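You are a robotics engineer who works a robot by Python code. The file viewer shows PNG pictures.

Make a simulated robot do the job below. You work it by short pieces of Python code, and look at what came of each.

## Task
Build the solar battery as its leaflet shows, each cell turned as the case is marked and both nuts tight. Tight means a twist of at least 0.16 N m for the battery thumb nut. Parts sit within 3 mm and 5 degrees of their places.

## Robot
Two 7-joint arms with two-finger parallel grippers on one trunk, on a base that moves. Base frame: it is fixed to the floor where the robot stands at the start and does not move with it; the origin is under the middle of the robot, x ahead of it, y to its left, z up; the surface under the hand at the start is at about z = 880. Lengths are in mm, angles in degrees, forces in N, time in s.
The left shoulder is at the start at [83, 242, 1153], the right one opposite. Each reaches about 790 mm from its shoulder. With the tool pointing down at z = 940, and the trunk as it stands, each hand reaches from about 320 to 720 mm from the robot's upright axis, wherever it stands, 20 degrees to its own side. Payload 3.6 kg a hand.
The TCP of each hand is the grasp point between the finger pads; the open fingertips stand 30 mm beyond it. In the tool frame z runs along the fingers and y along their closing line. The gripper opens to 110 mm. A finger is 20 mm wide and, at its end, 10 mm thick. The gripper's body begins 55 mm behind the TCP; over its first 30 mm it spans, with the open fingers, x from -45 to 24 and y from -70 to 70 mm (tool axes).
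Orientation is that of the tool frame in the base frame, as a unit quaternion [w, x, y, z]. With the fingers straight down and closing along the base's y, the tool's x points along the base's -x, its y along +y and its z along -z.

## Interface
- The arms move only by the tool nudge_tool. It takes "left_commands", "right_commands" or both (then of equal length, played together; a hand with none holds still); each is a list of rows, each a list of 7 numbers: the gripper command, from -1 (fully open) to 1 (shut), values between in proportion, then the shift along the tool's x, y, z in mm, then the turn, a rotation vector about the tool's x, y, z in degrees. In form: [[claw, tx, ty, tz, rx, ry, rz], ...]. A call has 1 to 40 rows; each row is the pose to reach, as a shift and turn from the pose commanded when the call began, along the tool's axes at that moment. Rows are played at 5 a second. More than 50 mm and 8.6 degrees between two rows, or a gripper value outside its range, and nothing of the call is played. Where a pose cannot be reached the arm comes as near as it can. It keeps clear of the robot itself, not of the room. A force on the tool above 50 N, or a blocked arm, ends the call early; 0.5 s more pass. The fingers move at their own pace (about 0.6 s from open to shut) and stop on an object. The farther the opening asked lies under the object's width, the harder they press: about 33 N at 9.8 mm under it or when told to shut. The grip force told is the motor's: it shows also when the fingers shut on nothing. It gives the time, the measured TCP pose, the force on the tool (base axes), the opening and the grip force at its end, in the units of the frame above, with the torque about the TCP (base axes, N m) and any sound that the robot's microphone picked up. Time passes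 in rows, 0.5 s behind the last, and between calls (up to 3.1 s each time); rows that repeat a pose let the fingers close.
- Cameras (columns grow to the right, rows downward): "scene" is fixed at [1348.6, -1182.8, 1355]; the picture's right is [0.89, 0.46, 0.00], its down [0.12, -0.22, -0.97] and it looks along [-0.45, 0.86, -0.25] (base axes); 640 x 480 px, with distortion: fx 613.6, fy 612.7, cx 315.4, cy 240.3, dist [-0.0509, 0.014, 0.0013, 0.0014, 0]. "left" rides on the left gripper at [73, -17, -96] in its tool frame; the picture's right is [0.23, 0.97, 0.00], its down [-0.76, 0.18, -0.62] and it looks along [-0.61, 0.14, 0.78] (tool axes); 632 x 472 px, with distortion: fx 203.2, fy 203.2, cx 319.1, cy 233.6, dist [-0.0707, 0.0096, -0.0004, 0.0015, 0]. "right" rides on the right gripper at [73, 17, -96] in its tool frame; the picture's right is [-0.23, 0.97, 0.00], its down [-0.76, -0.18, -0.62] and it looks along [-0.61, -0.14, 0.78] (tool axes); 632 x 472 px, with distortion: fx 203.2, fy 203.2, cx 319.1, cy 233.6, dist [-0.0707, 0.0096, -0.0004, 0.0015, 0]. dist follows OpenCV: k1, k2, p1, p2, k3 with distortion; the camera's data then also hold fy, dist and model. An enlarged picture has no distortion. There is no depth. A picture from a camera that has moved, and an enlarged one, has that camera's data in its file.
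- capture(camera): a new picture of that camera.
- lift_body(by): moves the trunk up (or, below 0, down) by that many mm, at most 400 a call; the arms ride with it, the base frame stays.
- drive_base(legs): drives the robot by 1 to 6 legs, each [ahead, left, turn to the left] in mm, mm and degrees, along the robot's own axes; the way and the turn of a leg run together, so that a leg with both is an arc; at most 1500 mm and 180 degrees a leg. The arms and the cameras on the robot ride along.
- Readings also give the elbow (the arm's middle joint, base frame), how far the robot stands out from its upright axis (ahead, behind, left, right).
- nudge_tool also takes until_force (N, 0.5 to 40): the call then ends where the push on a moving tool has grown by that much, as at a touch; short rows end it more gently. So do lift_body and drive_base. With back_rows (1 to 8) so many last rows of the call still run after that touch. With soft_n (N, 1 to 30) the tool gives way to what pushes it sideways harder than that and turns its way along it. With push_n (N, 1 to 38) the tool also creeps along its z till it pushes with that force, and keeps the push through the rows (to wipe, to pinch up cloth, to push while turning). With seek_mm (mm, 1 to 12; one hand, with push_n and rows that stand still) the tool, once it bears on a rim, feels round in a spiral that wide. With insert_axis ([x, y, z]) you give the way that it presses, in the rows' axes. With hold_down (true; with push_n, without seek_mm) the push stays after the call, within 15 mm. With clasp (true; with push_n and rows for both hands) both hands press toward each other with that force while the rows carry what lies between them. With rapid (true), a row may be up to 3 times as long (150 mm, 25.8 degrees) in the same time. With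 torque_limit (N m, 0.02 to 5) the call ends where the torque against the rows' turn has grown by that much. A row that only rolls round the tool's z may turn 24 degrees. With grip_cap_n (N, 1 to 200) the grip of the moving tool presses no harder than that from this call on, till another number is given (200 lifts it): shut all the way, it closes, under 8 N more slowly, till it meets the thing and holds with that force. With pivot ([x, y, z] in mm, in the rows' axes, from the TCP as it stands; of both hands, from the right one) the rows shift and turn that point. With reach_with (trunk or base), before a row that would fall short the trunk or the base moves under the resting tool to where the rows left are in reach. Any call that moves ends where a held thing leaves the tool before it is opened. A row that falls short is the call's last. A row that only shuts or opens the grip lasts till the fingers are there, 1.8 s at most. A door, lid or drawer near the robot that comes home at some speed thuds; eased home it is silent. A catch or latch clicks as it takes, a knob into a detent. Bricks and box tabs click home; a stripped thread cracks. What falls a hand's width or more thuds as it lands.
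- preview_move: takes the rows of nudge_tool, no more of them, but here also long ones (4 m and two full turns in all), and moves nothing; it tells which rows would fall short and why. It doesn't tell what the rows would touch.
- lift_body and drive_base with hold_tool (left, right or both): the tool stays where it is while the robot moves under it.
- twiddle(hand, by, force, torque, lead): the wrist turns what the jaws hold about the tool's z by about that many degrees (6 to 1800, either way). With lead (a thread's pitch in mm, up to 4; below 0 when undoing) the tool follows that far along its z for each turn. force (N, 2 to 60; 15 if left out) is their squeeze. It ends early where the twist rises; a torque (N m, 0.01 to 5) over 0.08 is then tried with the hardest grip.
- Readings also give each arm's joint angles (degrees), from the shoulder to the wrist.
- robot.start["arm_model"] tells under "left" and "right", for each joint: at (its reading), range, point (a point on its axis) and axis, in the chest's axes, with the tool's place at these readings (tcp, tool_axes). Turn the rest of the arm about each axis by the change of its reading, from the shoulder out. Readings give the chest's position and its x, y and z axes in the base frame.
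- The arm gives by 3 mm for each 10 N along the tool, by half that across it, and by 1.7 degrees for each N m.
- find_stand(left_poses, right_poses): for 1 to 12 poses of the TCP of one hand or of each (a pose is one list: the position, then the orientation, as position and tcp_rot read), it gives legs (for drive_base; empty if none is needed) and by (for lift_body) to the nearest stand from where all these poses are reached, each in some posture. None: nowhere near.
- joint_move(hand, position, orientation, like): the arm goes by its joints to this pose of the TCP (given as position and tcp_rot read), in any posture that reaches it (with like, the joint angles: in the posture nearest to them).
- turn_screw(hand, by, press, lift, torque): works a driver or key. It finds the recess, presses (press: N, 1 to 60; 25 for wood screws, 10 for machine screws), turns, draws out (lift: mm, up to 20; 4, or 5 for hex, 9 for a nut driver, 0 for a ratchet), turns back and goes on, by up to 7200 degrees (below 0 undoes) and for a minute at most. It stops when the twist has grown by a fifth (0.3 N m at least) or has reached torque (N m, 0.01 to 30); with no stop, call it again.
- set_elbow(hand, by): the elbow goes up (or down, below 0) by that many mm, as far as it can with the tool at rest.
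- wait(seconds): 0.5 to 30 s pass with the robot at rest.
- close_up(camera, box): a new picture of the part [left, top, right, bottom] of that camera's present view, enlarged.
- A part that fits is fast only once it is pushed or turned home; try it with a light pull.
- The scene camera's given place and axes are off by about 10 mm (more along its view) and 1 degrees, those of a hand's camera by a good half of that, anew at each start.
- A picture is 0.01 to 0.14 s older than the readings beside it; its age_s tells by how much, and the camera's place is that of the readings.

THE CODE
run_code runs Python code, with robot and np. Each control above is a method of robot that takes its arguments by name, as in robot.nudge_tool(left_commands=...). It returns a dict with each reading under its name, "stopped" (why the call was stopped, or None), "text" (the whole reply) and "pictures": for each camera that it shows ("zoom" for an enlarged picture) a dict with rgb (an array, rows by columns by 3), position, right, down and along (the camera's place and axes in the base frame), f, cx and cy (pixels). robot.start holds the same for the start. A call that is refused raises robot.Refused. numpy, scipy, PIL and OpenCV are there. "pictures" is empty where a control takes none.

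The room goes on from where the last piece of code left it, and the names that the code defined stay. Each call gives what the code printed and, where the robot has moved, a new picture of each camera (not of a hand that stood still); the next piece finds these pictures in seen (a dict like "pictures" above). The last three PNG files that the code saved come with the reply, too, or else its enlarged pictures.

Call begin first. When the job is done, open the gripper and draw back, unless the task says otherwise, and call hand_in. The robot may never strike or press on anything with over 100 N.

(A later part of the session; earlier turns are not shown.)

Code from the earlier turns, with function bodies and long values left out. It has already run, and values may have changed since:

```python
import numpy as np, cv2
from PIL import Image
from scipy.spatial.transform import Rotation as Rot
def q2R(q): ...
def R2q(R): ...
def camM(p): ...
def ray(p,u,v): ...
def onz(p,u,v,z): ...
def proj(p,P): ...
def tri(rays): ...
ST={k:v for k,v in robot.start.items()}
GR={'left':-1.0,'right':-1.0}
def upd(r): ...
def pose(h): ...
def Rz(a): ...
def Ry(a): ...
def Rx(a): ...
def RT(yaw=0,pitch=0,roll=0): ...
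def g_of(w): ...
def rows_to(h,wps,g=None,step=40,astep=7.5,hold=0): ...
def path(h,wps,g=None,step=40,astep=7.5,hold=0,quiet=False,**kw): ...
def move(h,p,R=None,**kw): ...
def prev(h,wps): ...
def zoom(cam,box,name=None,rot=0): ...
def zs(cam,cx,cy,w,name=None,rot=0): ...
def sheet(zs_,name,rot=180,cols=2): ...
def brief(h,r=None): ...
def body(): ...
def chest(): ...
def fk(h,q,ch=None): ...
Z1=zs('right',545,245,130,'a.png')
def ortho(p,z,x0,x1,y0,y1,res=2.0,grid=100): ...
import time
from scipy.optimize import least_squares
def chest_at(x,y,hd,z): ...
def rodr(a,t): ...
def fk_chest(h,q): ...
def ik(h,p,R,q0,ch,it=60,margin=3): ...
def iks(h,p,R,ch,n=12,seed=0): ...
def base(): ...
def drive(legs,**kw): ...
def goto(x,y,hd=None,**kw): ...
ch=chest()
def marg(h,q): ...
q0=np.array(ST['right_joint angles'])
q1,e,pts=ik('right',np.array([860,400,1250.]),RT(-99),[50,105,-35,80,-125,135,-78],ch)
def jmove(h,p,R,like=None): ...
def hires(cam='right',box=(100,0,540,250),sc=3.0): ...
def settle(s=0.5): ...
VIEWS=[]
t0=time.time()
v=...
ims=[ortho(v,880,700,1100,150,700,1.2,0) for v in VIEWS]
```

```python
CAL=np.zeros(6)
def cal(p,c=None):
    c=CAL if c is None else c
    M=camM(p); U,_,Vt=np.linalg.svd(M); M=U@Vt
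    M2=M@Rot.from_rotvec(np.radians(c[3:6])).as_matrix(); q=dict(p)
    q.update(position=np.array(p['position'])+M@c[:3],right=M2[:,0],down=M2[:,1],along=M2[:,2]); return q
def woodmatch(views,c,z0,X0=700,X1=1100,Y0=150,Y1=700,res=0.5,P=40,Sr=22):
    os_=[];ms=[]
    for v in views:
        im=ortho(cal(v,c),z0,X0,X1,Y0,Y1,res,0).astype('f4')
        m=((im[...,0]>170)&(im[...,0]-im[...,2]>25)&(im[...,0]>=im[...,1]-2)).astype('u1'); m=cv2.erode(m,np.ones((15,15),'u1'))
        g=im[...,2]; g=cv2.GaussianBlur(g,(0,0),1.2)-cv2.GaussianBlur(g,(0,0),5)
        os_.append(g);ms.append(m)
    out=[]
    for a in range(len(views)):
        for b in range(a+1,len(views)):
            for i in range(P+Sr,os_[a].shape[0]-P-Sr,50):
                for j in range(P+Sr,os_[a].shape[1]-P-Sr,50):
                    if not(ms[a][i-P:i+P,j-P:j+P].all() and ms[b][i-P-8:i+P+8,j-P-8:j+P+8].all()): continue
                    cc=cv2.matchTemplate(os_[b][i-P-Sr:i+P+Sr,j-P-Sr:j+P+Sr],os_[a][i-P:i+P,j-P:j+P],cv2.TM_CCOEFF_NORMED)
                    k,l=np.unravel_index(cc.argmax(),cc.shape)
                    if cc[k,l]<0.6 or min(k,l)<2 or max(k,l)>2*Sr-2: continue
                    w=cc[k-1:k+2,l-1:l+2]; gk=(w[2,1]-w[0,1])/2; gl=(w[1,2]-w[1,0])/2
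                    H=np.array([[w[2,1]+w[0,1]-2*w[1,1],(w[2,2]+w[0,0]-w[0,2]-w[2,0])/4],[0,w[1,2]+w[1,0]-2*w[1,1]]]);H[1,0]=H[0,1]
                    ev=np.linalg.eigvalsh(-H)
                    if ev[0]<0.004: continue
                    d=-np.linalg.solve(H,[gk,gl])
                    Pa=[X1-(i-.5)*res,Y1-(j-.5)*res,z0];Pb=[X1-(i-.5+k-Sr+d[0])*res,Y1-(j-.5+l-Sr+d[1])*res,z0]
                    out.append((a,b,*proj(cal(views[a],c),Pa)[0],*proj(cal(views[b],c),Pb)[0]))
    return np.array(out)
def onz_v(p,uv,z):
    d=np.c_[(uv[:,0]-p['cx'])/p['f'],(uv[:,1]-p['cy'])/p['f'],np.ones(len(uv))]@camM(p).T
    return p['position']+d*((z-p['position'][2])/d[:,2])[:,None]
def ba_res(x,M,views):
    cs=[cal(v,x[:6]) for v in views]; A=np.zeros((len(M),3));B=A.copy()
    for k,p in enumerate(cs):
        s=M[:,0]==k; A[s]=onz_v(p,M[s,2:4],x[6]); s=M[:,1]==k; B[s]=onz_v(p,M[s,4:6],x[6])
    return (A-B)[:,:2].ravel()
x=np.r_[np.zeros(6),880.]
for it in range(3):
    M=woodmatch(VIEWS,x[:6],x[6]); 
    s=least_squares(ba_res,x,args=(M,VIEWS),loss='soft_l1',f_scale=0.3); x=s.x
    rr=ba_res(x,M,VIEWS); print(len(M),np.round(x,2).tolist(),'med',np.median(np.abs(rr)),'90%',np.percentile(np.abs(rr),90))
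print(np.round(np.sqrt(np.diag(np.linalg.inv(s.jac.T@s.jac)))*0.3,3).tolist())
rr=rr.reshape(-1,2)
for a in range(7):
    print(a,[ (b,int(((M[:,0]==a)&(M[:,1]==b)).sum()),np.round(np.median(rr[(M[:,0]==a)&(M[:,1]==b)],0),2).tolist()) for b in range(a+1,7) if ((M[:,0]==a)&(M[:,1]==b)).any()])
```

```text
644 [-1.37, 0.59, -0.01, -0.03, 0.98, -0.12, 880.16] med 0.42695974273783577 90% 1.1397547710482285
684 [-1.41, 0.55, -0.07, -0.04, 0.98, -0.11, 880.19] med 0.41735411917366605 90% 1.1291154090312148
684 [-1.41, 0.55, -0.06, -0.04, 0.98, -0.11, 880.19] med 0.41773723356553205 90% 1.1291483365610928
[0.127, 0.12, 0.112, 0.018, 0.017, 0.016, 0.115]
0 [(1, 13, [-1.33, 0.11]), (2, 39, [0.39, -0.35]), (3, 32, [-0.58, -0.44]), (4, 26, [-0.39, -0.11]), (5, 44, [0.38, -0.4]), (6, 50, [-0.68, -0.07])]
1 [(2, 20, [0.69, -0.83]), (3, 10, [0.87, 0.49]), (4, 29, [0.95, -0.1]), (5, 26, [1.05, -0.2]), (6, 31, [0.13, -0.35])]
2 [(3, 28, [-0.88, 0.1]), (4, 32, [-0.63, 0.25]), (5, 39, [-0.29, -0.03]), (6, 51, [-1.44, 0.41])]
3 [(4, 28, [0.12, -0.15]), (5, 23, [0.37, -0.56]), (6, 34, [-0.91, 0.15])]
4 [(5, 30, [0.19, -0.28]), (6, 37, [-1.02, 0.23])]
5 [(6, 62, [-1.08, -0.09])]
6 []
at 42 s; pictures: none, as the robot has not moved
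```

```python
CAL=x[:6].copy()
def sample(p,P):
    sh=P.shape[:-1]; c=(P.reshape(-1,3)-np.array(p['position']))@camM(p)
    x=c[:,0]/c[:,2];y=c[:,1]/c[:,2]
    if p.get('dist') is not None:
        k1,k2,p1,p2,k3=p['dist'];r2=x*x+y*y;f=1+k1*r2+k2*r2*r2+k3*r2**3
        x,y=x*f+2*p1*x*y+p2*(r2+2*x*x),y*f+p1*(r2+2*y*y)+2*p2*x*y
    u=(x*p['f']+p['cx']);v=(y*p.get('fy',p['f'])+p['cy']); u[c[:,2]<=0]=-10
    return cv2.remap(p['rgb'],u.reshape(sh).astype('f4'),v.reshape(sh).astype('f4'),cv2.INTER_CUBIC)
def plane(p,O,eu,ev,ur,vr,res,grid=10,gam=1.0):
    # picture: right = +eu, up = +ev
    us=np.arange(ur[0],ur[1],res);vs=np.arange(vr[1],vr[0],-res)
    P=np.array(O,float)+us[None,:,None]*np.array(eu,float)+vs[:,None,None]*np.array(ev,float)
    im=sample(p,P)
    if gam!=1: im=(255*(im/255.)**gam).astype('u1')
    if grid:
        ov=im.copy()
        for g in np.arange(np.ceil(ur[0]/grid)*grid,ur[1],grid):
            j=int(round((g-ur[0])/res)); cv2.line(ov,(j,0),(j,im.shape[0]),(0,255,255) if g else (255,0,255),1)
            for I in(im,ov): cv2.putText(I,'%g'%g,(j+2,10),0,0.33,(255,255,0) if im[5,min(j+5,im.shape[1]-1)].mean()<150 else (0,0,160),1)
        for g in np.arange(np.ceil(vr[0]/grid)*grid,vr[1],grid):
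            i=int(round((vr[1]-g)/res)); cv2.line(ov,(0,i),(im.shape[1],i),(0,255,255) if g else (255,0,255),1)
            for I in(im,ov): cv2.putText(I,'%g'%g,(2,i-2),0,0.33,(255,255,0) if im[max(i-5,0),5].mean()<150 else (0,0,160),1)
        im=cv2.addWeighted(im,0.75,ov,0.25,0)
    return im
def save(im,n='a.png'): Image.fromarray(im).save(n)
# case frame: U along the row from slot1(+y end) to slot8, V to the back (+x)
CO=np.array([901.,430,0]); CY=-8.5
def cax(): return Rz(CY)@np.array([0,-1.,0]),Rz(CY)@np.array([1.,0,0])
def CP(u,v,z): U,V=cax(); return CO+u*U+v*V+np.array([0,0,z])
U,V=cax()
save(np.vstack([plane(cal(VIEWS[k]),CP(0,0,931),U,V,(-175,175),(-45,45),0.25,10,0.6) for k in(2,4,5)]))
```

```text
at 42 s; pictures: a.png
```

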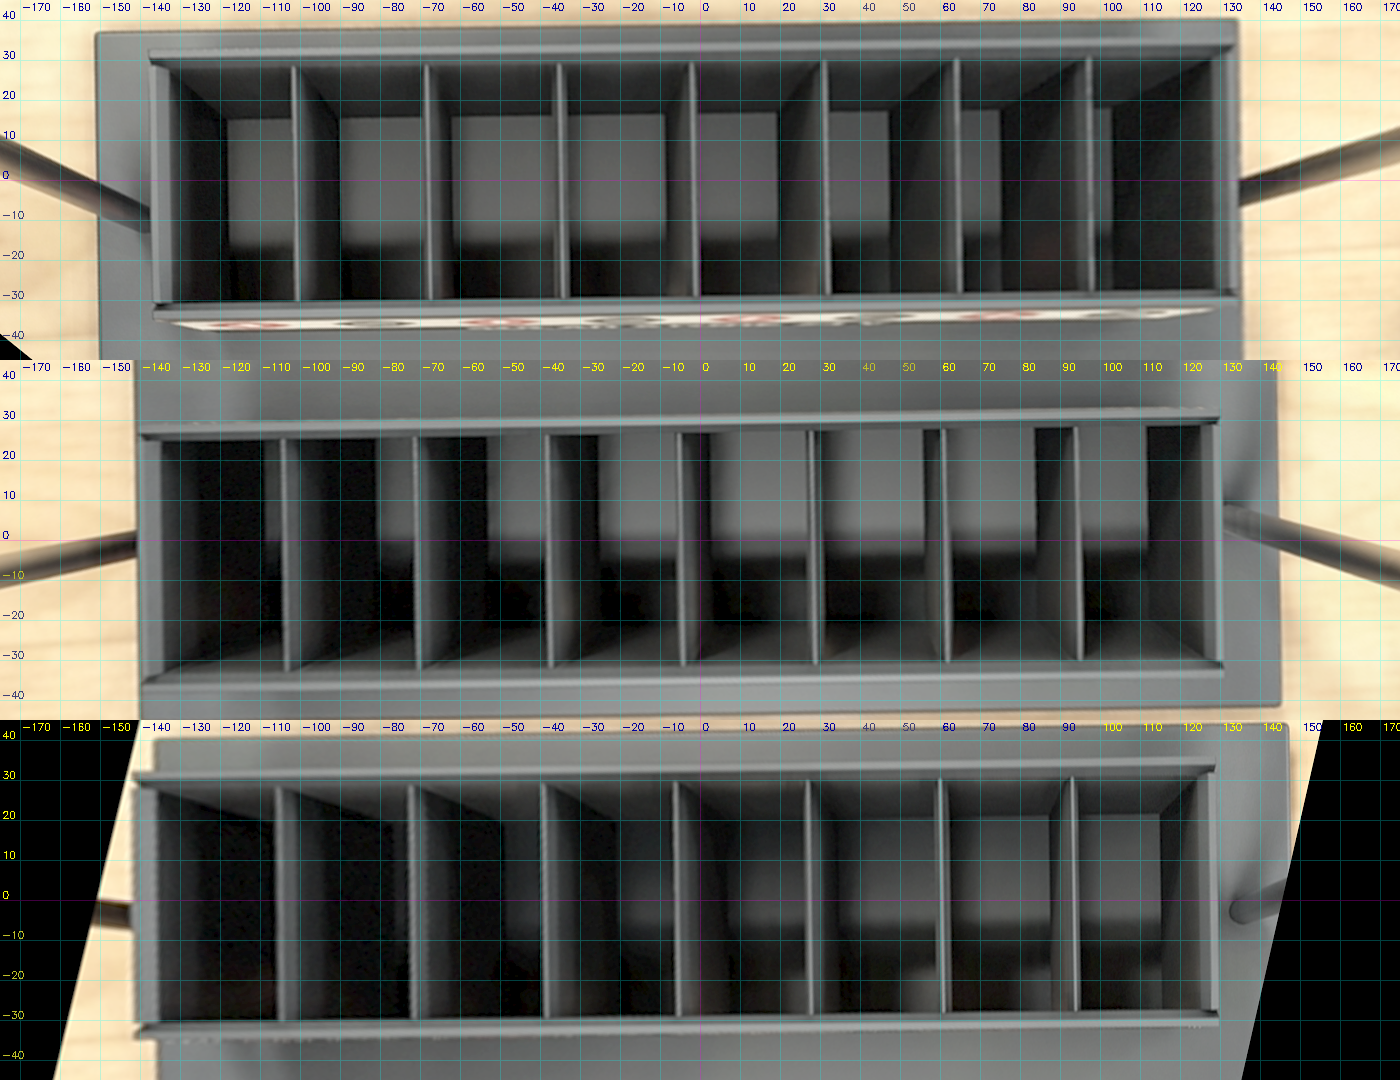

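```python
def rayP(p,P): o=np.array(p['position']); d=np.array(P)-o; return o,d/np.linalg.norm(d)
pts={2:[(294,67),(298,298),(1088,57),(1093,291)],4:[(283,78),(287,308),(1075,67),(1080,299)],5:[(278,67),(281,298),(1073,58),(1076,290)]}
Q=[]
for i in range(4):
    P,e=tri([rayP(cal(VIEWS[k]),CP(-175+pts[k][i][0]*.25,45-pts[k][i][1]*.25,931)) for k in pts]); Q.append(P); print(P,np.round(e,2))
Q=np.array(Q); c=Q.mean(0); d=(Q[2]+Q[3]-Q[0]-Q[1])/2; print(c,np.linalg.norm(d)/6,np.degrees(np.arctan2(d[0],-d[1])))
CO=np.array([c[0],c[1],0]);CY=np.degrees(np.arctan2(d[0],-d[1])); U,V=cax()
save(np.vstack([plane(cal(VIEWS[k]),CP(0,0,c[2]),U,V,(-175,175),(-45,45),0.25,10,0.6) for k in(0,1,2,4)]))
```

```text
[941.3 524.5 941. ] [0.4 0.1 0.4]
[886.  531.9 940.9] [0.6 0.1 0.4]
[915.3 334.6 940.8] [0.5 0.5 0.2]
[859.6 341.9 940.8] [0.9 0.4 0.5]
[900.5 433.2 940.9] 31.95859036188634 -7.851449822616776
at 42 s; pictures: a.png
```

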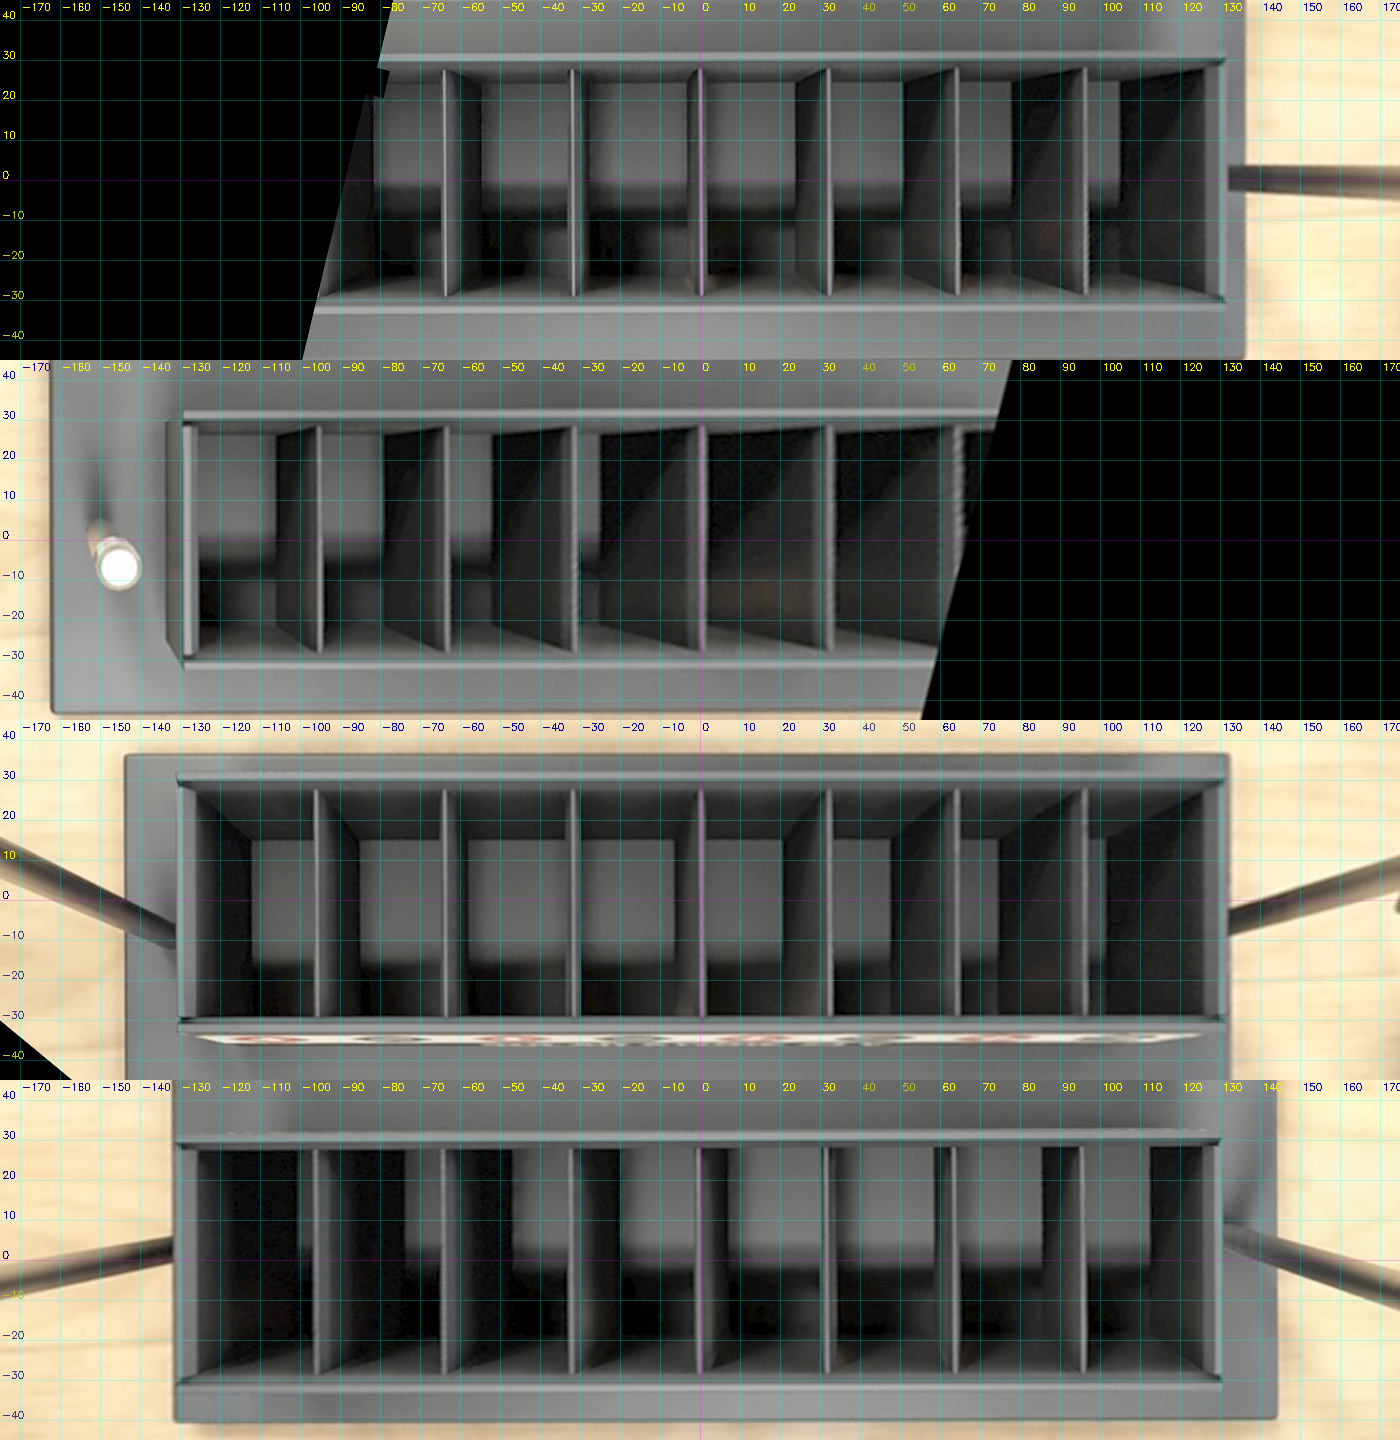

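```python
Zv=np.array([0,0,1.])
a=plane(cal(VIEWS[2]),CP(0,0,0),U,Zv,(-175,175),(880,1050),0.5,10,0.7)
a1=plane(cal(VIEWS[6]),CP(150,0,0),V,Zv,(-30,30),(880,1050),0.5,10,0.7)
a2=plane(cal(VIEWS[0]),CP(150,0,0),V,Zv,(-30,30),(880,1050),0.5,10,0.7)
b=plane(cal(Z1),CP(0,-32,0),U,Zv,(-175,175),(880,1050),0.5,0,0.7)
save(np.hstack([a,a1,a2,b]))
wps=[([800,250,1170],RT(-240)),([740,120,1170],RT(-180))]
prev('right',wps)
```

```text
right hand would fall short: row 14 (row 14: joint 2, 5, 6 at its end (1 is at the shoulder); short by 7.0 mm and 2.0 degrees; another posture of the arm reaches the last pose; with reach_with the robot looks for a place from which the rows are in reach)
at 42 s; pictures: scene, a.png
```

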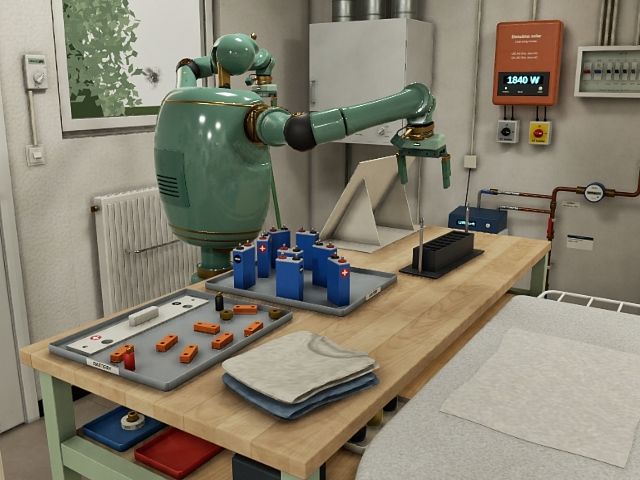

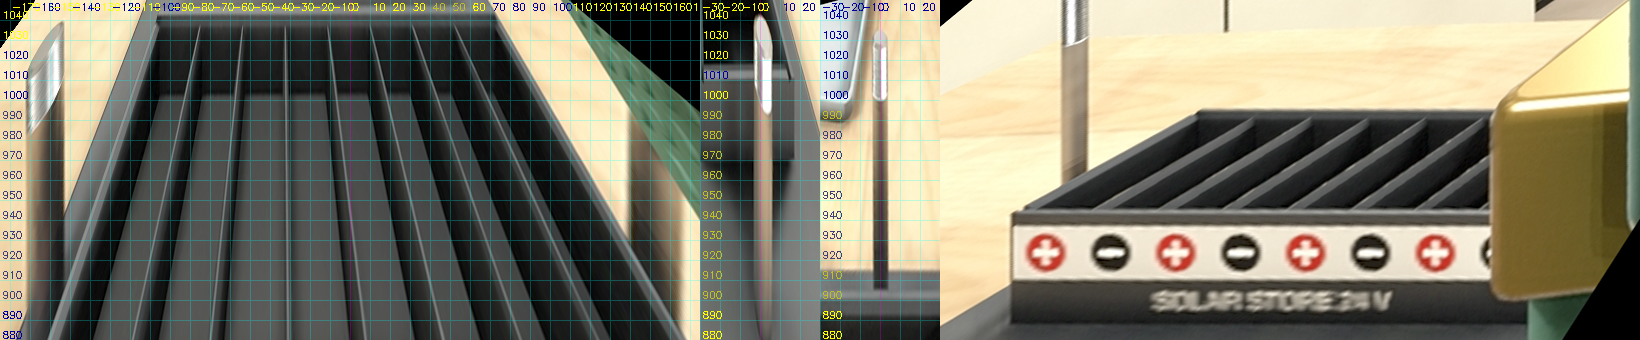

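```python
r=path('right',[([840,450,1170],RT(-200)),([840,500,1170],RT(-150))])
r=goto(40,-100); brief('right'); print(ST['right_joint angles'],ST['right_elbow'])
```

```text
right t 46.5 pos [ 839.1  500.9 1171.7] ypr [-149.6   -0.1   -0.1] F [-0.1, -0.2, -0.1] T [0.01, 0.02, -0.04] w 109.9 gf 0.0 | stopped: None
base [  40.  -107.1   70.7] stopped None
right t 49.6 pos [ 722.8   32.8 1170.5] ypr [-149.3   -0.1   -0.1] F [-0.5, 0.0, -0.5] T [-0.01, 0.01, -0.01] w 109.9 gf 0.1 | stopped: None
[56.7, 88.3, -29.7, 86.0, -150.4, 144.9, -21.2] [591.7, -204.3, 1256.7]
at 50 s; pictures: scene, right, left
```

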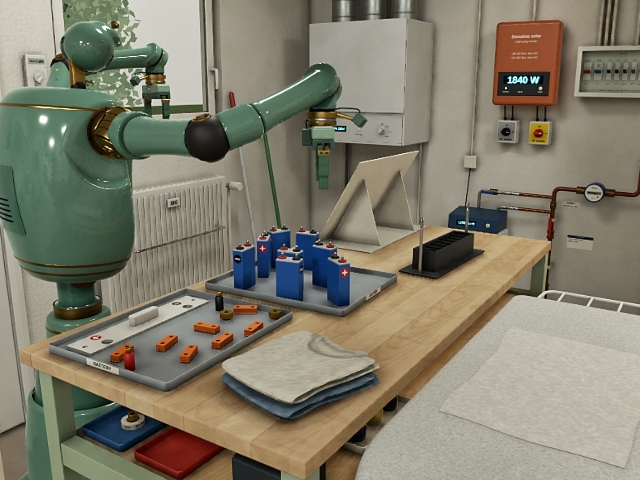

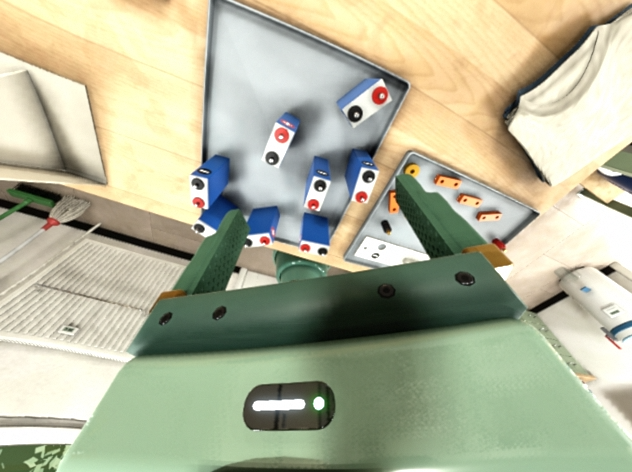

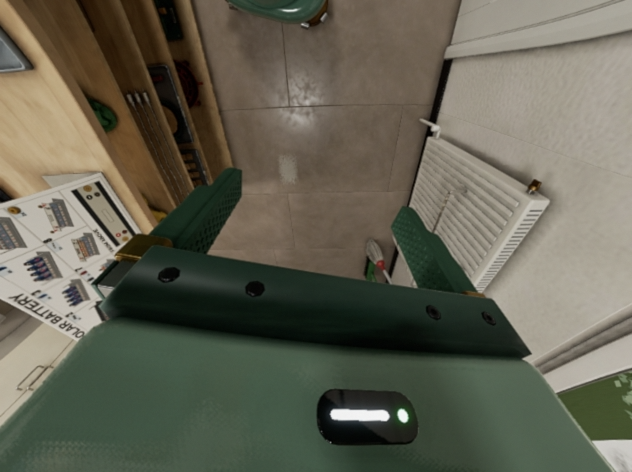

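```python
settle(); T1=hires(box=(170,50,420,270),sc=3)
r=move('right',[600,60,1160],RT(-150)); settle(); T2=hires(box=(130,0,470,250),sc=3)
ex,ey=np.array([1.,0,0]),np.array([0,1.,0])
save(np.hstack([plane(cal(t),[0,0,976],ex,ey,(470,840),(-80,240),0.45,20) for t in(T1,T2)]))
```

```text
right t 51.4 pos [ 599.5   61.3 1161.1] ypr [-149.7   -0.4    0.2] F [-0.2, 0.0, -0.2] T [-0.02, -0.02, 0.04] w 109.9 gf 0.0 | stopped: None
at 52 s; pictures: scene, right, a.png
```

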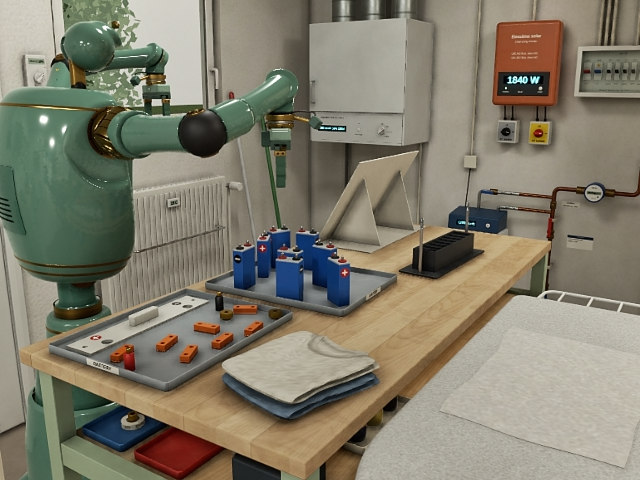

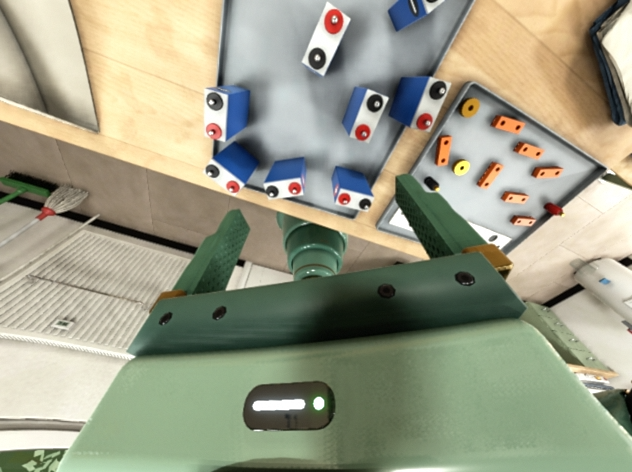

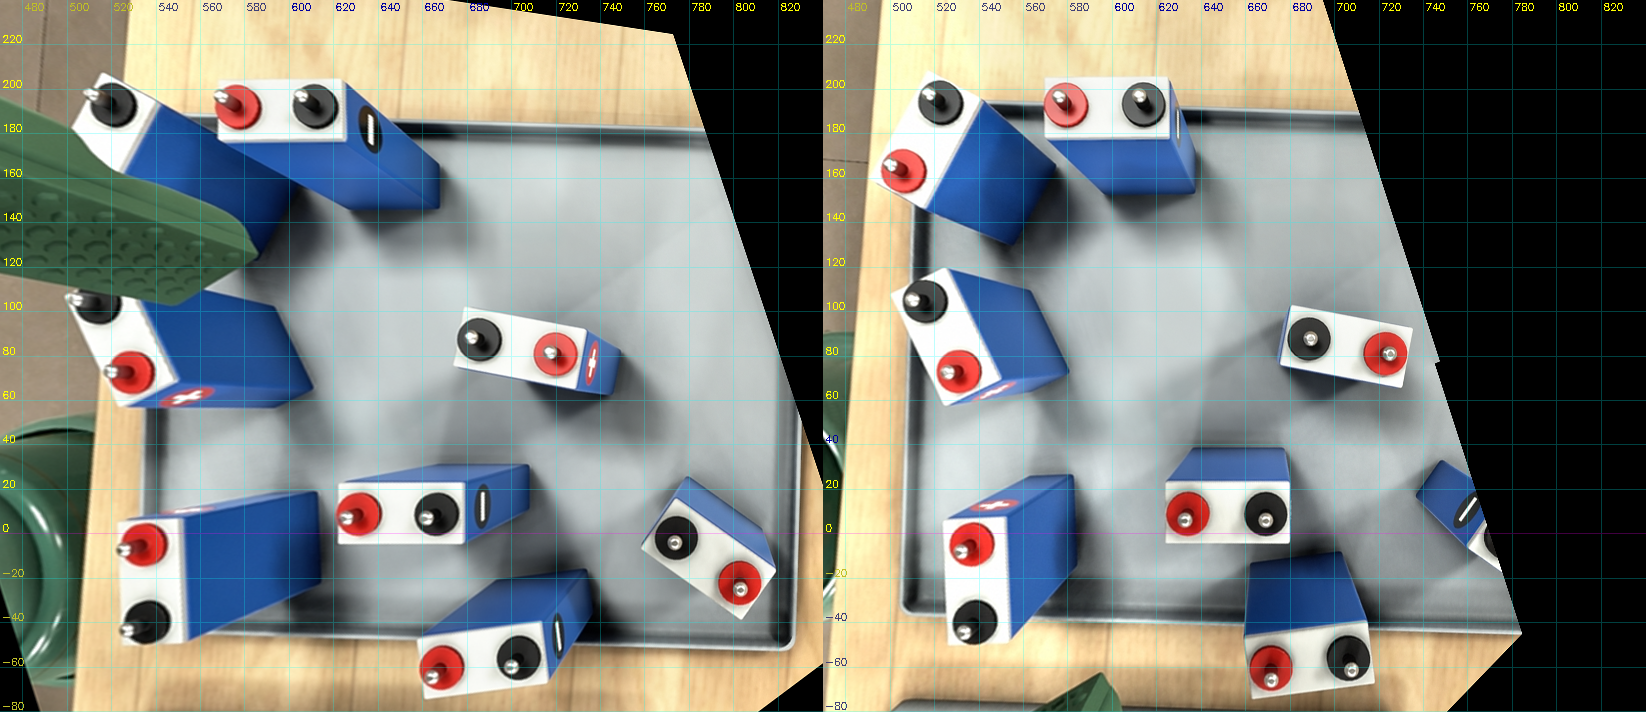

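```python
from scipy.ndimage import gaussian_filter1d
def edge_off(p,P0,t,n,half,rng=2.5,res=0.1,feat=None,sign=0):
    s=np.linspace(-half,half,41);o=np.arange(-rng,rng+res/2,res)
    im=sample(p,P0+s[:,None,None]*t+o[None,:,None]*n).astype('f4')
    out=[]
    for part in(im[:20],im[21:]):
        pr=np.median(part,0)
        if feat is not None:
            g=gaussian_filter1d(feat(pr),2.0,order=1,mode='nearest'); g=g*sign if sign else np.abs(g)
        else: g=np.linalg.norm(gaussian_filter1d(pr,2.0,axis=0,order=1,mode='nearest'),axis=1)
        k=int(np.clip(g.argmax(),1,len(g)-2)); den=g[k-1]-2*g[k]+g[k+1]
        out.append(o[k]+(res*0.5*(g[k-1]-g[k+1])/den if den<0 else 0))
    return out
def fit_rect(p,z,cx,cy,ang,L,W,rngs=(3,1.5,1.0),feat=None,sign=0,fr=0.42):
    c=np.array([cx,cy,z],float)
    for rng in rngs:
        a=Rz(ang)@ex;b=Rz(ang)@ey
        e1=edge_off(p,c+b*W/2,a,b,L*fr,rng,feat=feat,sign=sign);e2=edge_off(p,c-b*W/2,a,-b,L*fr,rng,feat=feat,sign=sign)
        e3=edge_off(p,c+a*L/2,b,a,W*fr*.9,rng,feat=feat,sign=sign);e4=edge_off(p,c-a*L/2,b,-a,W*fr*.9,rng,feat=feat,sign=sign)
        c=c+b*(np.mean(e1)-np.mean(e2))/2+a*(np.mean(e3)-np.mean(e4))/2
        W+=np.mean(e1)+np.mean(e2);L+=np.mean(e3)+np.mean(e4)
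        ang+=np.degrees(((e1[1]-e1[0])-(e2[1]-e2[0]))/2/(L*fr*1.05))
    return c,ang,L,W
# ang = direction from the black (-) to the red (+) terminal
init={'A':(651,9,180),'B':(705,84,-11),'C':(689,-57,187),'D':(538,-21,92),'E':(597,191,180.5),'F':(521,88,-65),'G':(515,178,-118),'H':(789,-13,-36)}
CELL={}
for k,(x_,y_,a_) in init.items():
    rs=[]
    for t in(T1,T2):
        if (t is T1 and k in'FG') or (t is T2 and k=='H'): continue
        c,a,L,W=fit_rect(cal(t),978,x_,y_,a_,56,27); rs.append(rayP(cal(t),c)); print(k,c,round(a,1),round(L,1),round(W,1))
        CELL[k]=(c,a)
    if len(rs)==2: print('   tri',tri(rs))
```

```text
A [651.1   9.6 978. ] 180.1 54.8 27.5
A [652.5  10.2 978. ] 179.8 52.3 27.8
   tri (array([652.6,  10.5, 980.6]), [0.4497100119835914, 0.4497100119835385])
B [705.1  83.4 978. ] -10.9 54.8 27.2
B [704.7  84.4 978. ] -10.7 54.8 27.3
   tri (array([704.7,  83.9, 976.6]), [0.4331837784400488, 0.4331837784400571])
C [688.6 -56.  978. ] 187.3 55.2 28.0
C [688.5 -55.5 978. ] 187.3 51.0 28.7
   tri (array([688.5, -55.9, 977.6]), [0.19627528908805567, 0.19627528908790043])
D [539.  -20.8 978. ] 92.5 52.9 27.2
D [540.1 -19.4 978. ] 92.1 54.1 28.6
   tri (array([540.1, -19.9, 978.7]), [0.7389150995022699, 0.7389150995021551])
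E [597.2 189.4 978. ] 180.6 55.5 28.1
E [597.9 190.7 978. ] 180.6 55.1 28.0
   tri (array([598.3, 189.4, 979.5]), [0.6573125107214097, 0.6573125107213904])
F [521.2  86.3 978. ] -62.5 56.2 24.5
G [516.8 176.3 978. ] -116.5 52.8 28.1
H [789.8 -11.6 978. ] -35.4 52.9 27.6
at 52 s; pictures: none, as the robot has not moved
```

```python
def toolview(v,xo=10,yr=(-90,90),zr=(-40,50),res=0.2,grid=5):
    p,R=v['tcp']; # exact tool frame from the nominal camera pose
    return plane(cal(v),p+R[:,0]*xo,R[:,1],R[:,2],yr,zr,res,grid,0.7)
vv=hires(box=(150,150,520,300),sc=3.2)
save(toolview(vv))
p,R=vv['tcp']; print(R.T@(vv['position']-p), np.round(R.T@camM(vv),4).tolist())
for v in VIEWS+[T1,T2]:
    p,R=v['tcp']; print(np.round(R.T@(v['position']-p),2).tolist(), np.round(R.T@v['along'],4).tolist())
```

```text
[ 72.   19.1 -95.4] [[-0.2297, -0.7614, -0.6062], [0.9732, -0.1786, -0.1443], [0.0015, -0.6231, 0.7821]]
[71.0, 17.81, -96.56] [-0.6054, -0.1427, 0.7831]
[70.84, 18.04, -96.06] [-0.6066, -0.1436, 0.782]
[71.27, 17.0, -96.03] [-0.6064, -0.1402, 0.7827]
[73.88, 18.13, -94.71] [-0.6056, -0.1406, 0.7833]
[73.49, 18.65, -94.24] [-0.6063, -0.1442, 0.7821]
[73.19, 17.3, -95.97] [-0.6068, -0.1431, 0.7819]
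[73.32, 15.35, -94.61] [-0.6094, -0.1419, 0.78]
[72.51, 19.0, -95.15] [-0.6061, -0.1424, 0.7826]
[71.98, 19.13, -95.4] [-0.6062, -0.1443, 0.7821]
at 52 s; pictures: a.png
```

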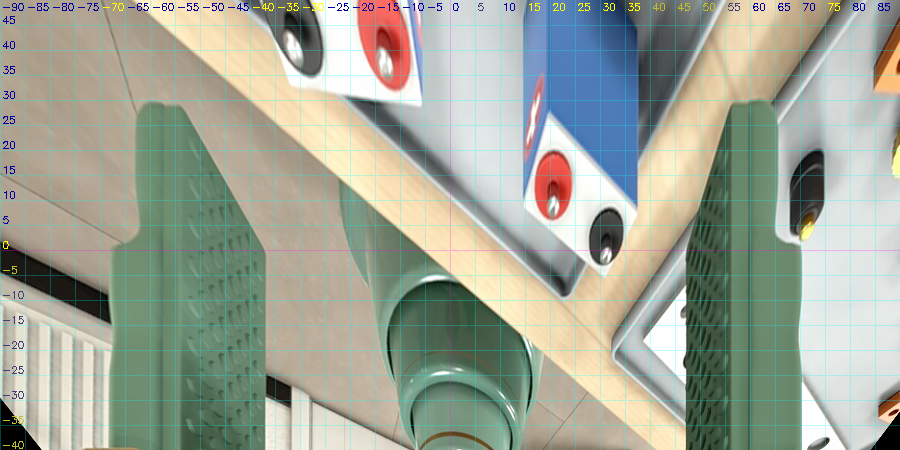

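```python
def camrel():
    c=robot.capture(camera='right'); pc=c['pictures']['right']; p,R=pose('right'); return np.round(pc['position'],1), np.round(R.T@(pc['position']-p),1), c.get('time_s')
print(ST['right_position'],camrel()); settle(); print(ST['time_s'],ST['right_position'],camrel())
r=move('right',[660,10,1160],RT(-120))
print(camrel())
for i in range(8):
    settle(); print(ST['time_s'],ST['right_position'],ST['right_tcp_rot'],ST['chest position'],camrel())
```

```text
[599.6, 61.3, 1161.2] (array([ 671. ,   81.1, 1256.9]), array([ 72. ,  19.1, -95.4]), None)
52.4 [599.6, 61.3, 1161.2] (array([ 670.9,   81.1, 1256.9]), array([ 71.9,  19.1, -95.4]), None)
right t 54.2 pos [ 660.9    6.3 1158.3] ypr [-120.3    0.4   -0.2] F [-0.5, 0.1, 0.6] T [0.02, -0.02, -0.02] w 109.9 gf 0.2 | stopped: None
(array([ 712. ,   60.6, 1253.3]), array([ 72. ,  16.4, -95.6]), None)
54.7 [660.9, 6.2, 1158.4] [0.0, 0.867, 0.498, -0.004] [54.0, -69.5, 1254.2] (array([ 712.1,   60.4, 1253.5]), array([ 72. ,  16.5, -95.7]), None)
55.2 [661.0, 6.1, 1158.4] [0.0, 0.867, 0.498, -0.004] [54.0, -69.5, 1254.2] (array([ 712.1,   60.3, 1253.5]), array([ 71.9,  16.5, -95.7]), None)
55.7 [661.0, 6.1, 1158.4] [0.0, 0.867, 0.498, -0.004] [54.0, -69.5, 1254.2] (array([ 712.1,   60.4, 1253.5]), array([ 72. ,  16.4, -95.7]), None)
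56.2 [661.0, 6.1, 1158.4] [0.0, 0.867, 0.498, -0.004] [54.0, -69.5, 1254.2] (array([ 712.1,   60.4, 1253.5]), array([ 72. ,  16.4, -95.7]), None)
56.7 [661.0, 6.1, 1158.4] [0.0, 0.867, 0.498, -0.004] [54.0, -69.5, 1254.2] (array([ 712.1,   60.4, 1253.5]), array([ 72. ,  16.4, -95.7]), None)
57.2 [660.9, 6.1, 1158.4] [0.0, 0.867, 0.498, -0.004] [54.0, -69.5, 1254.2] (array([ 712.1,   60.4, 1253.5]), array([ 72. ,  16.5, -95.7]), None)
57.7 [661.0, 6.1, 1158.4] [0.0, 0.867, 0.498, -0.004] [54.0, -69.5, 1254.2] (array([ 712.1,   60.4, 1253.5]), array([ 72. ,  16.4, -95.7]), None)
58.2 [660.9, 6.1, 1158.4] [0.0, 0.867, 0.498, -0.004] [54.0, -69.5, 1254.2] (array([ 712.1,   60.4, 1253.5]), array([ 72. ,  16.5, -95.7]), None)
at 58 s; pictures: scene, right
```

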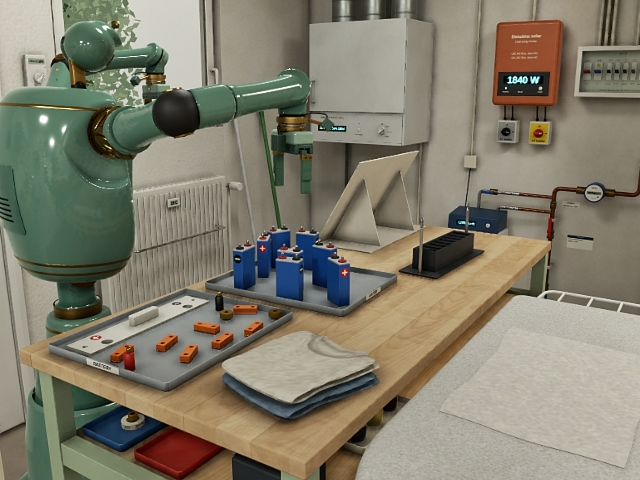

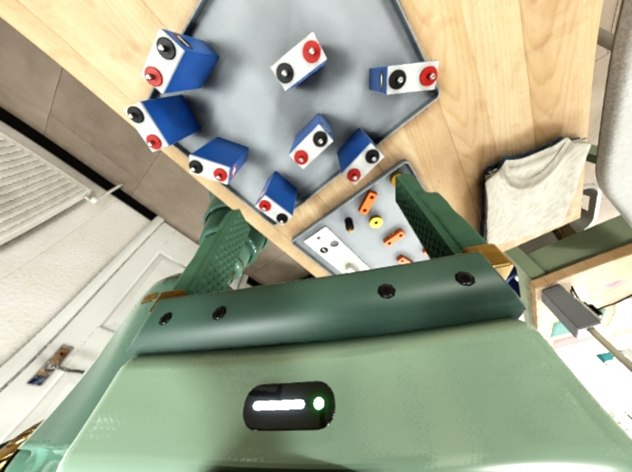

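```python
log=[]
for i in range(6):
    upd(robot.nudge_tool(right_commands=[[-1,(-1)**i*15,(-1)**i*10,0,0,0,0],[-1,0,0,0,0,0,0],[-1,0,0,0,0,0,0],[-1,0,0,0,0,0,0]]))
    z=zs('right',300,62,105)
    c,a,L,W=fit_rect(cal(z),978,705,84,-11,55,27.3,rngs=(2,1,1))
    g=cv2.cvtColor(z['rgb'],cv2.COLOR_RGB2GRAY).astype('f4')
    if i==0: g0=g
    sh=cv2.phaseCorrelate(g0,g,cv2.createHanningWindow(g.shape[::-1],cv2.CV_32F))[0]
    print(ST['right_position'],np.round(z['position'],2).tolist(),np.round(z['along'],4).tolist(),'img shift mm',np.round(np.array(sh)*0.19,2).tolist(),'cell',np.round(c[:2],2).tolist(), ST['right_joint angles'])
```

```text
[660.9, 5.3, 1159.1] [711.5, 58.5, 1254.4] [-0.4348, -0.4547, -0.7773] img shift mm [0.0, 0.0] cell [703.72, 82.66] [54.4, 104.7, -40.2, 105.3, -118.5, 119.7, -24.2]
[659.7, 5.5, 1157.7] [711.8, 59.2, 1252.8] [-0.4357, -0.4535, -0.7775] img shift mm [0.7, -0.74] cell [705.23, 83.12] [54.2, 104.9, -40.2, 105.6, -118.1, 119.3, -23.8]
[657.1, 5.9, 1157.7] [710.9, 59.1, 1253.8] [-0.435, -0.4536, -0.7779] img shift mm [1.19, -1.87] cell [705.48, 83.44] [53.8, 105.1, -39.9, 105.8, -117.8, 119.1, -23.6]
[658.8, 7.0, 1158.6] [711.0, 60.1, 1252.2] [-0.4364, -0.4552, -0.7761] img shift mm [2.58, -0.45] cell [704.17, 82.31] [53.2, 104.9, -39.2, 105.7, -117.8, 119.1, -23.4]
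[658.4, 7.2, 1158.7] [710.4, 62.1, 1255.3] [-0.4344, -0.4536, -0.7781] img shift mm [2.24, -0.03] cell [704.98, 84.77] [52.7, 104.9, -38.7, 105.5, -117.7, 119.1, -23.5]
[659.9, 8.7, 1159.1] [712.4, 61.7, 1252.8] [-0.4356, -0.4546, -0.7769] img shift mm [1.47, 1.31] cell [704.86, 83.92] [52.9, 104.9, -38.7, 105.3, -118.0, 119.5, -24.0]
at 65 s; pictures: scene, 152_zoom.png, 154_zoom.png, 156_zoom.png
```

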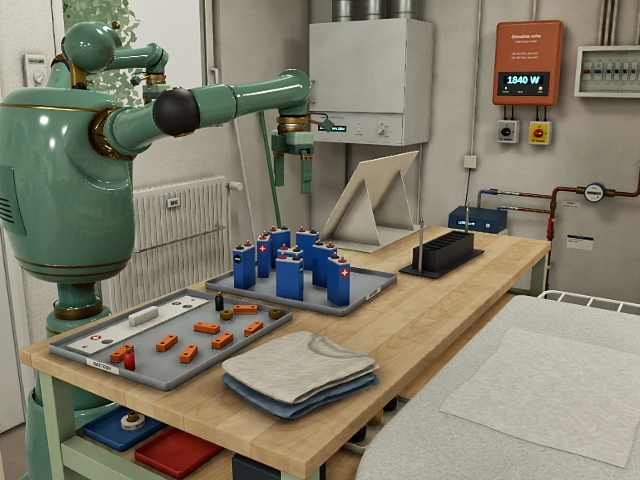

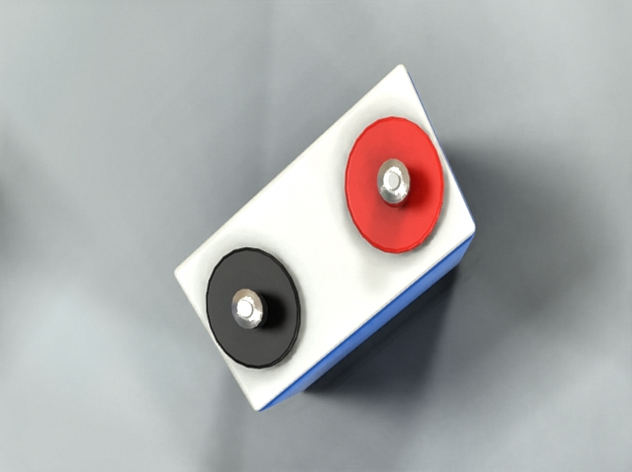

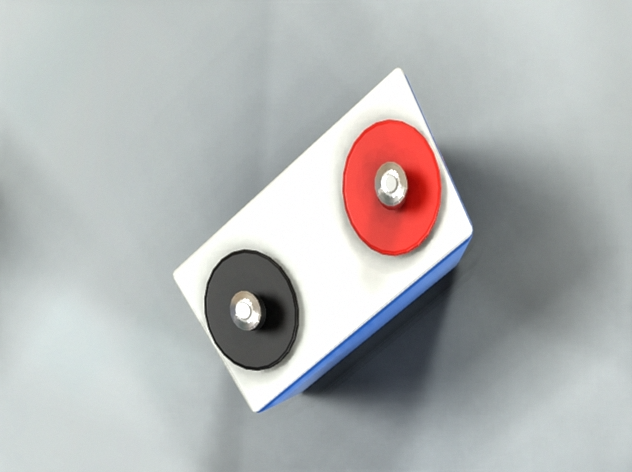

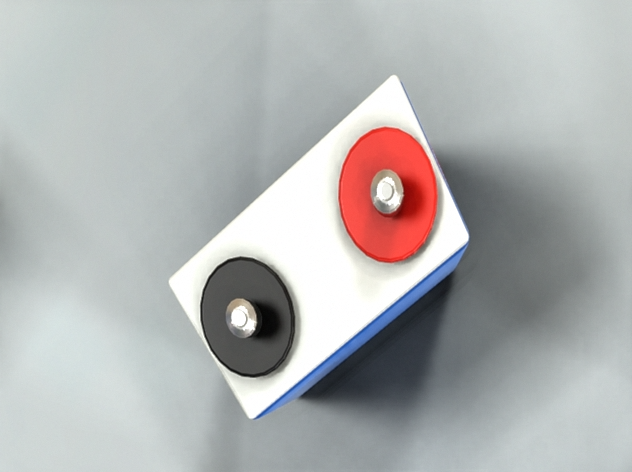

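```python
Ms=[v['tcp'][1].T@camM(v) for v in VIEWS+[T1,T2,vv]]
MN=Rot.from_matrix(np.array(Ms)).mean().as_matrix(); print(np.round(MN,4).tolist())
mN=np.array([72.7,17.3,-95.8])
def tcam(v):
    q=dict(v); q.update(position=mN,right=MN[:,0],down=MN[:,1],along=MN[:,2]); return cal(q)
ez=np.array([0,0,1.])
a=plane(tcam(vv),[0,55,0],ex,ez,(-20,20),(-35,40),0.12,5,0.7); b=plane(tcam(vv),[0,-55,0],ex,ez,(-20,20),(-35,40),0.12,5,0.7)
upd(robot.nudge_tool(right_commands=[[g_of(16),0,0,0,0,0,0]])); print(ST['right_gripper_width'])
v2=zs('right',320,215,130); w=ST['right_gripper_width']
c=plane(tcam(v2),[10,0,0],ey,ez,(-25,25),(-35,40),0.12,5,0.7)
d=plane(tcam(v2),[0,-w/2,0],ex,ez,(-20,20),(-35,40),0.12,5,0.7)
save(np.hstack([a,b,c,d]))
```

```text
[[-0.2281, -0.7617, -0.6065], [0.9736, -0.1779, -0.1427], [0.0008, -0.6231, 0.7822]]
15.5
at 67 s; pictures: scene, right, a.png
```

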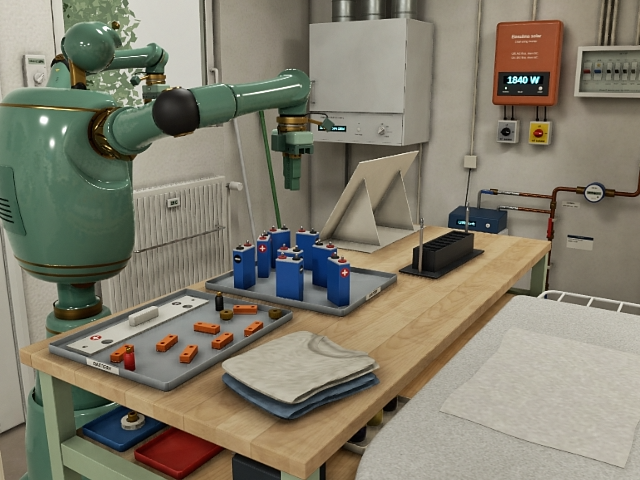

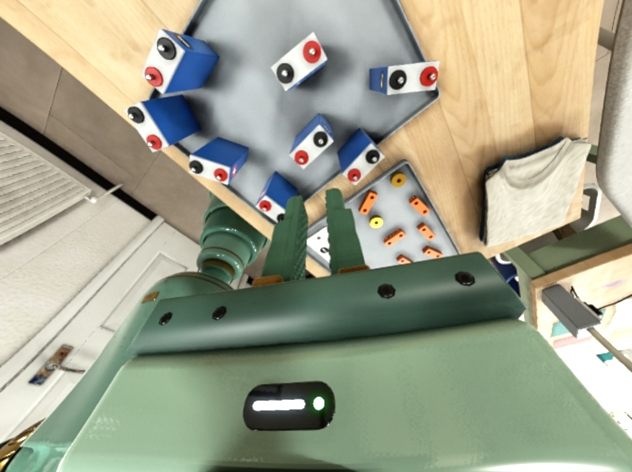

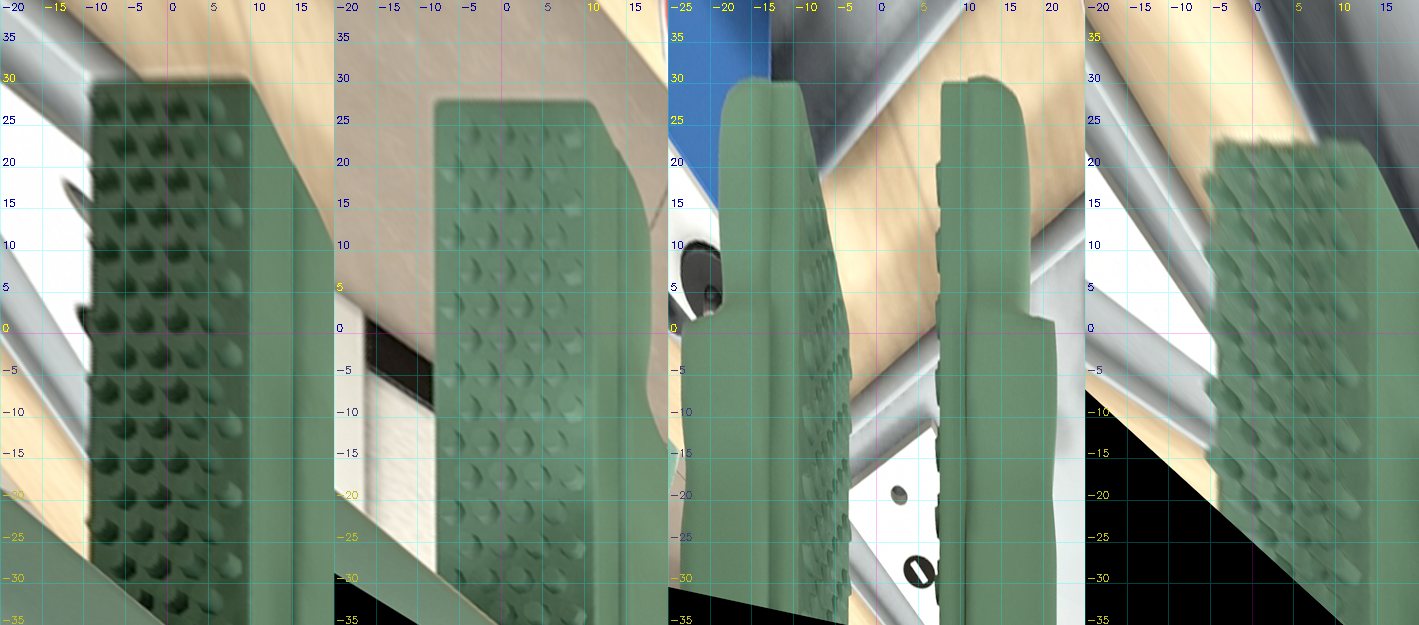

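```python
mN=np.array([72.45,18.05,-96.2]); H='right'
def adopt(v):
    Rc=camM(v)@MN.T; U_,_,Vt=np.linalg.svd(Rc); Rc=U_@Vt
    pc=np.array(v['position'])-Rc@mN
    ST['right_position']=pc; ST['right_tcp_rot']=R2q(Rc); return pc,Rc
def boxfor(Ps,pad=8):
    full=robot.capture(camera=H)['pictures'][H]; uv=proj(cal(full),Ps)
    lo=uv.min(0)-pad;hi=uv.max(0)+pad; c=(lo+hi)/2; w=max(hi[0]-lo[0],(hi[1]-lo[1])*632/472,106); h=w*472/632
    w=min(w,630);h=w*472/632
    c=np.clip(c,[w/2,h/2],[632-w/2,472-h/2]); return [c[0]-w/2,c[1]-h/2,c[0]+w/2,c[1]+h/2]
def look(P,rad=30,dz=0):
    P=np.array(P,float); Ps=[P+[a*rad,b*rad,c] for a,b in((1,0),(-1,0),(0,1),(0,-1)) for c in(0,dz)]
    z=zoom(H,boxfor(Ps)); adopt(z); return z
def rectpts(c,ang,L,W):
    a=Rz(ang)@ex*L/2;b=Rz(ang)@ey*W/2; c=np.array(c,float); return [c+a+b,c+a-b,c-a-b,c-a+b]
def draw(v,polys,col=(0,255,0),im=None,closed=True):
    im=v['rgb'].copy() if im is None else im
    for P in polys:
        cv2.polylines(im,[np.round(proj(cal(v),P)*16).astype(np.int32)],closed,col,1,cv2.LINE_AA,4)
    return im
def circ(c,r,n=24): t=np.linspace(0,2*np.pi,n,endpoint=False); return np.array(c,float)+r*np.c_[np.cos(t),np.sin(t),0*t]
def grip(w=None,g=None,**kw):
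    g=g_of(w) if g is None else g; GR[H]=g
    r=upd(robot.nudge_tool(right_commands=[[g,0,0,0,0,0,0]],**kw)); brief(H,r); return r
def see_cell(k):
    c,a=CELL[k]; z=look(c,36); c,a,L,W=fit_rect(cal(z),978,c[0],c[1],a,55,27.4,rngs=(3,1.2,1.0)); CELL[k]=(c,a)
    print('cell',k,c,round(a,1),round(L,1),round(W,1)); return z,draw(z,[rectpts(c,a,L,W)])
CELL['A']=(np.array([652.4,10.2,978]),180.0)
r=move(H,[652.4,10.2,1045],RT(-90),g=g_of(70),hold=1)
z,im=see_cell('A'); save(im); print(pose(H)[0])
```

```text
right t 68.3 pos [ 654.    10.1 1045.1] ypr [-89.8  -0.2   0.4] F [0.3, -0.6, 0.1] T [0.0, 0.02, -0.02] w 70.4 gf 0.0 | stopped: None
cell A [651.7  10.5 978. ] 179.2 56.0 23.4
[ 653.4    9.9 1045.7]
at 68 s; pictures: scene, right, a.png
```

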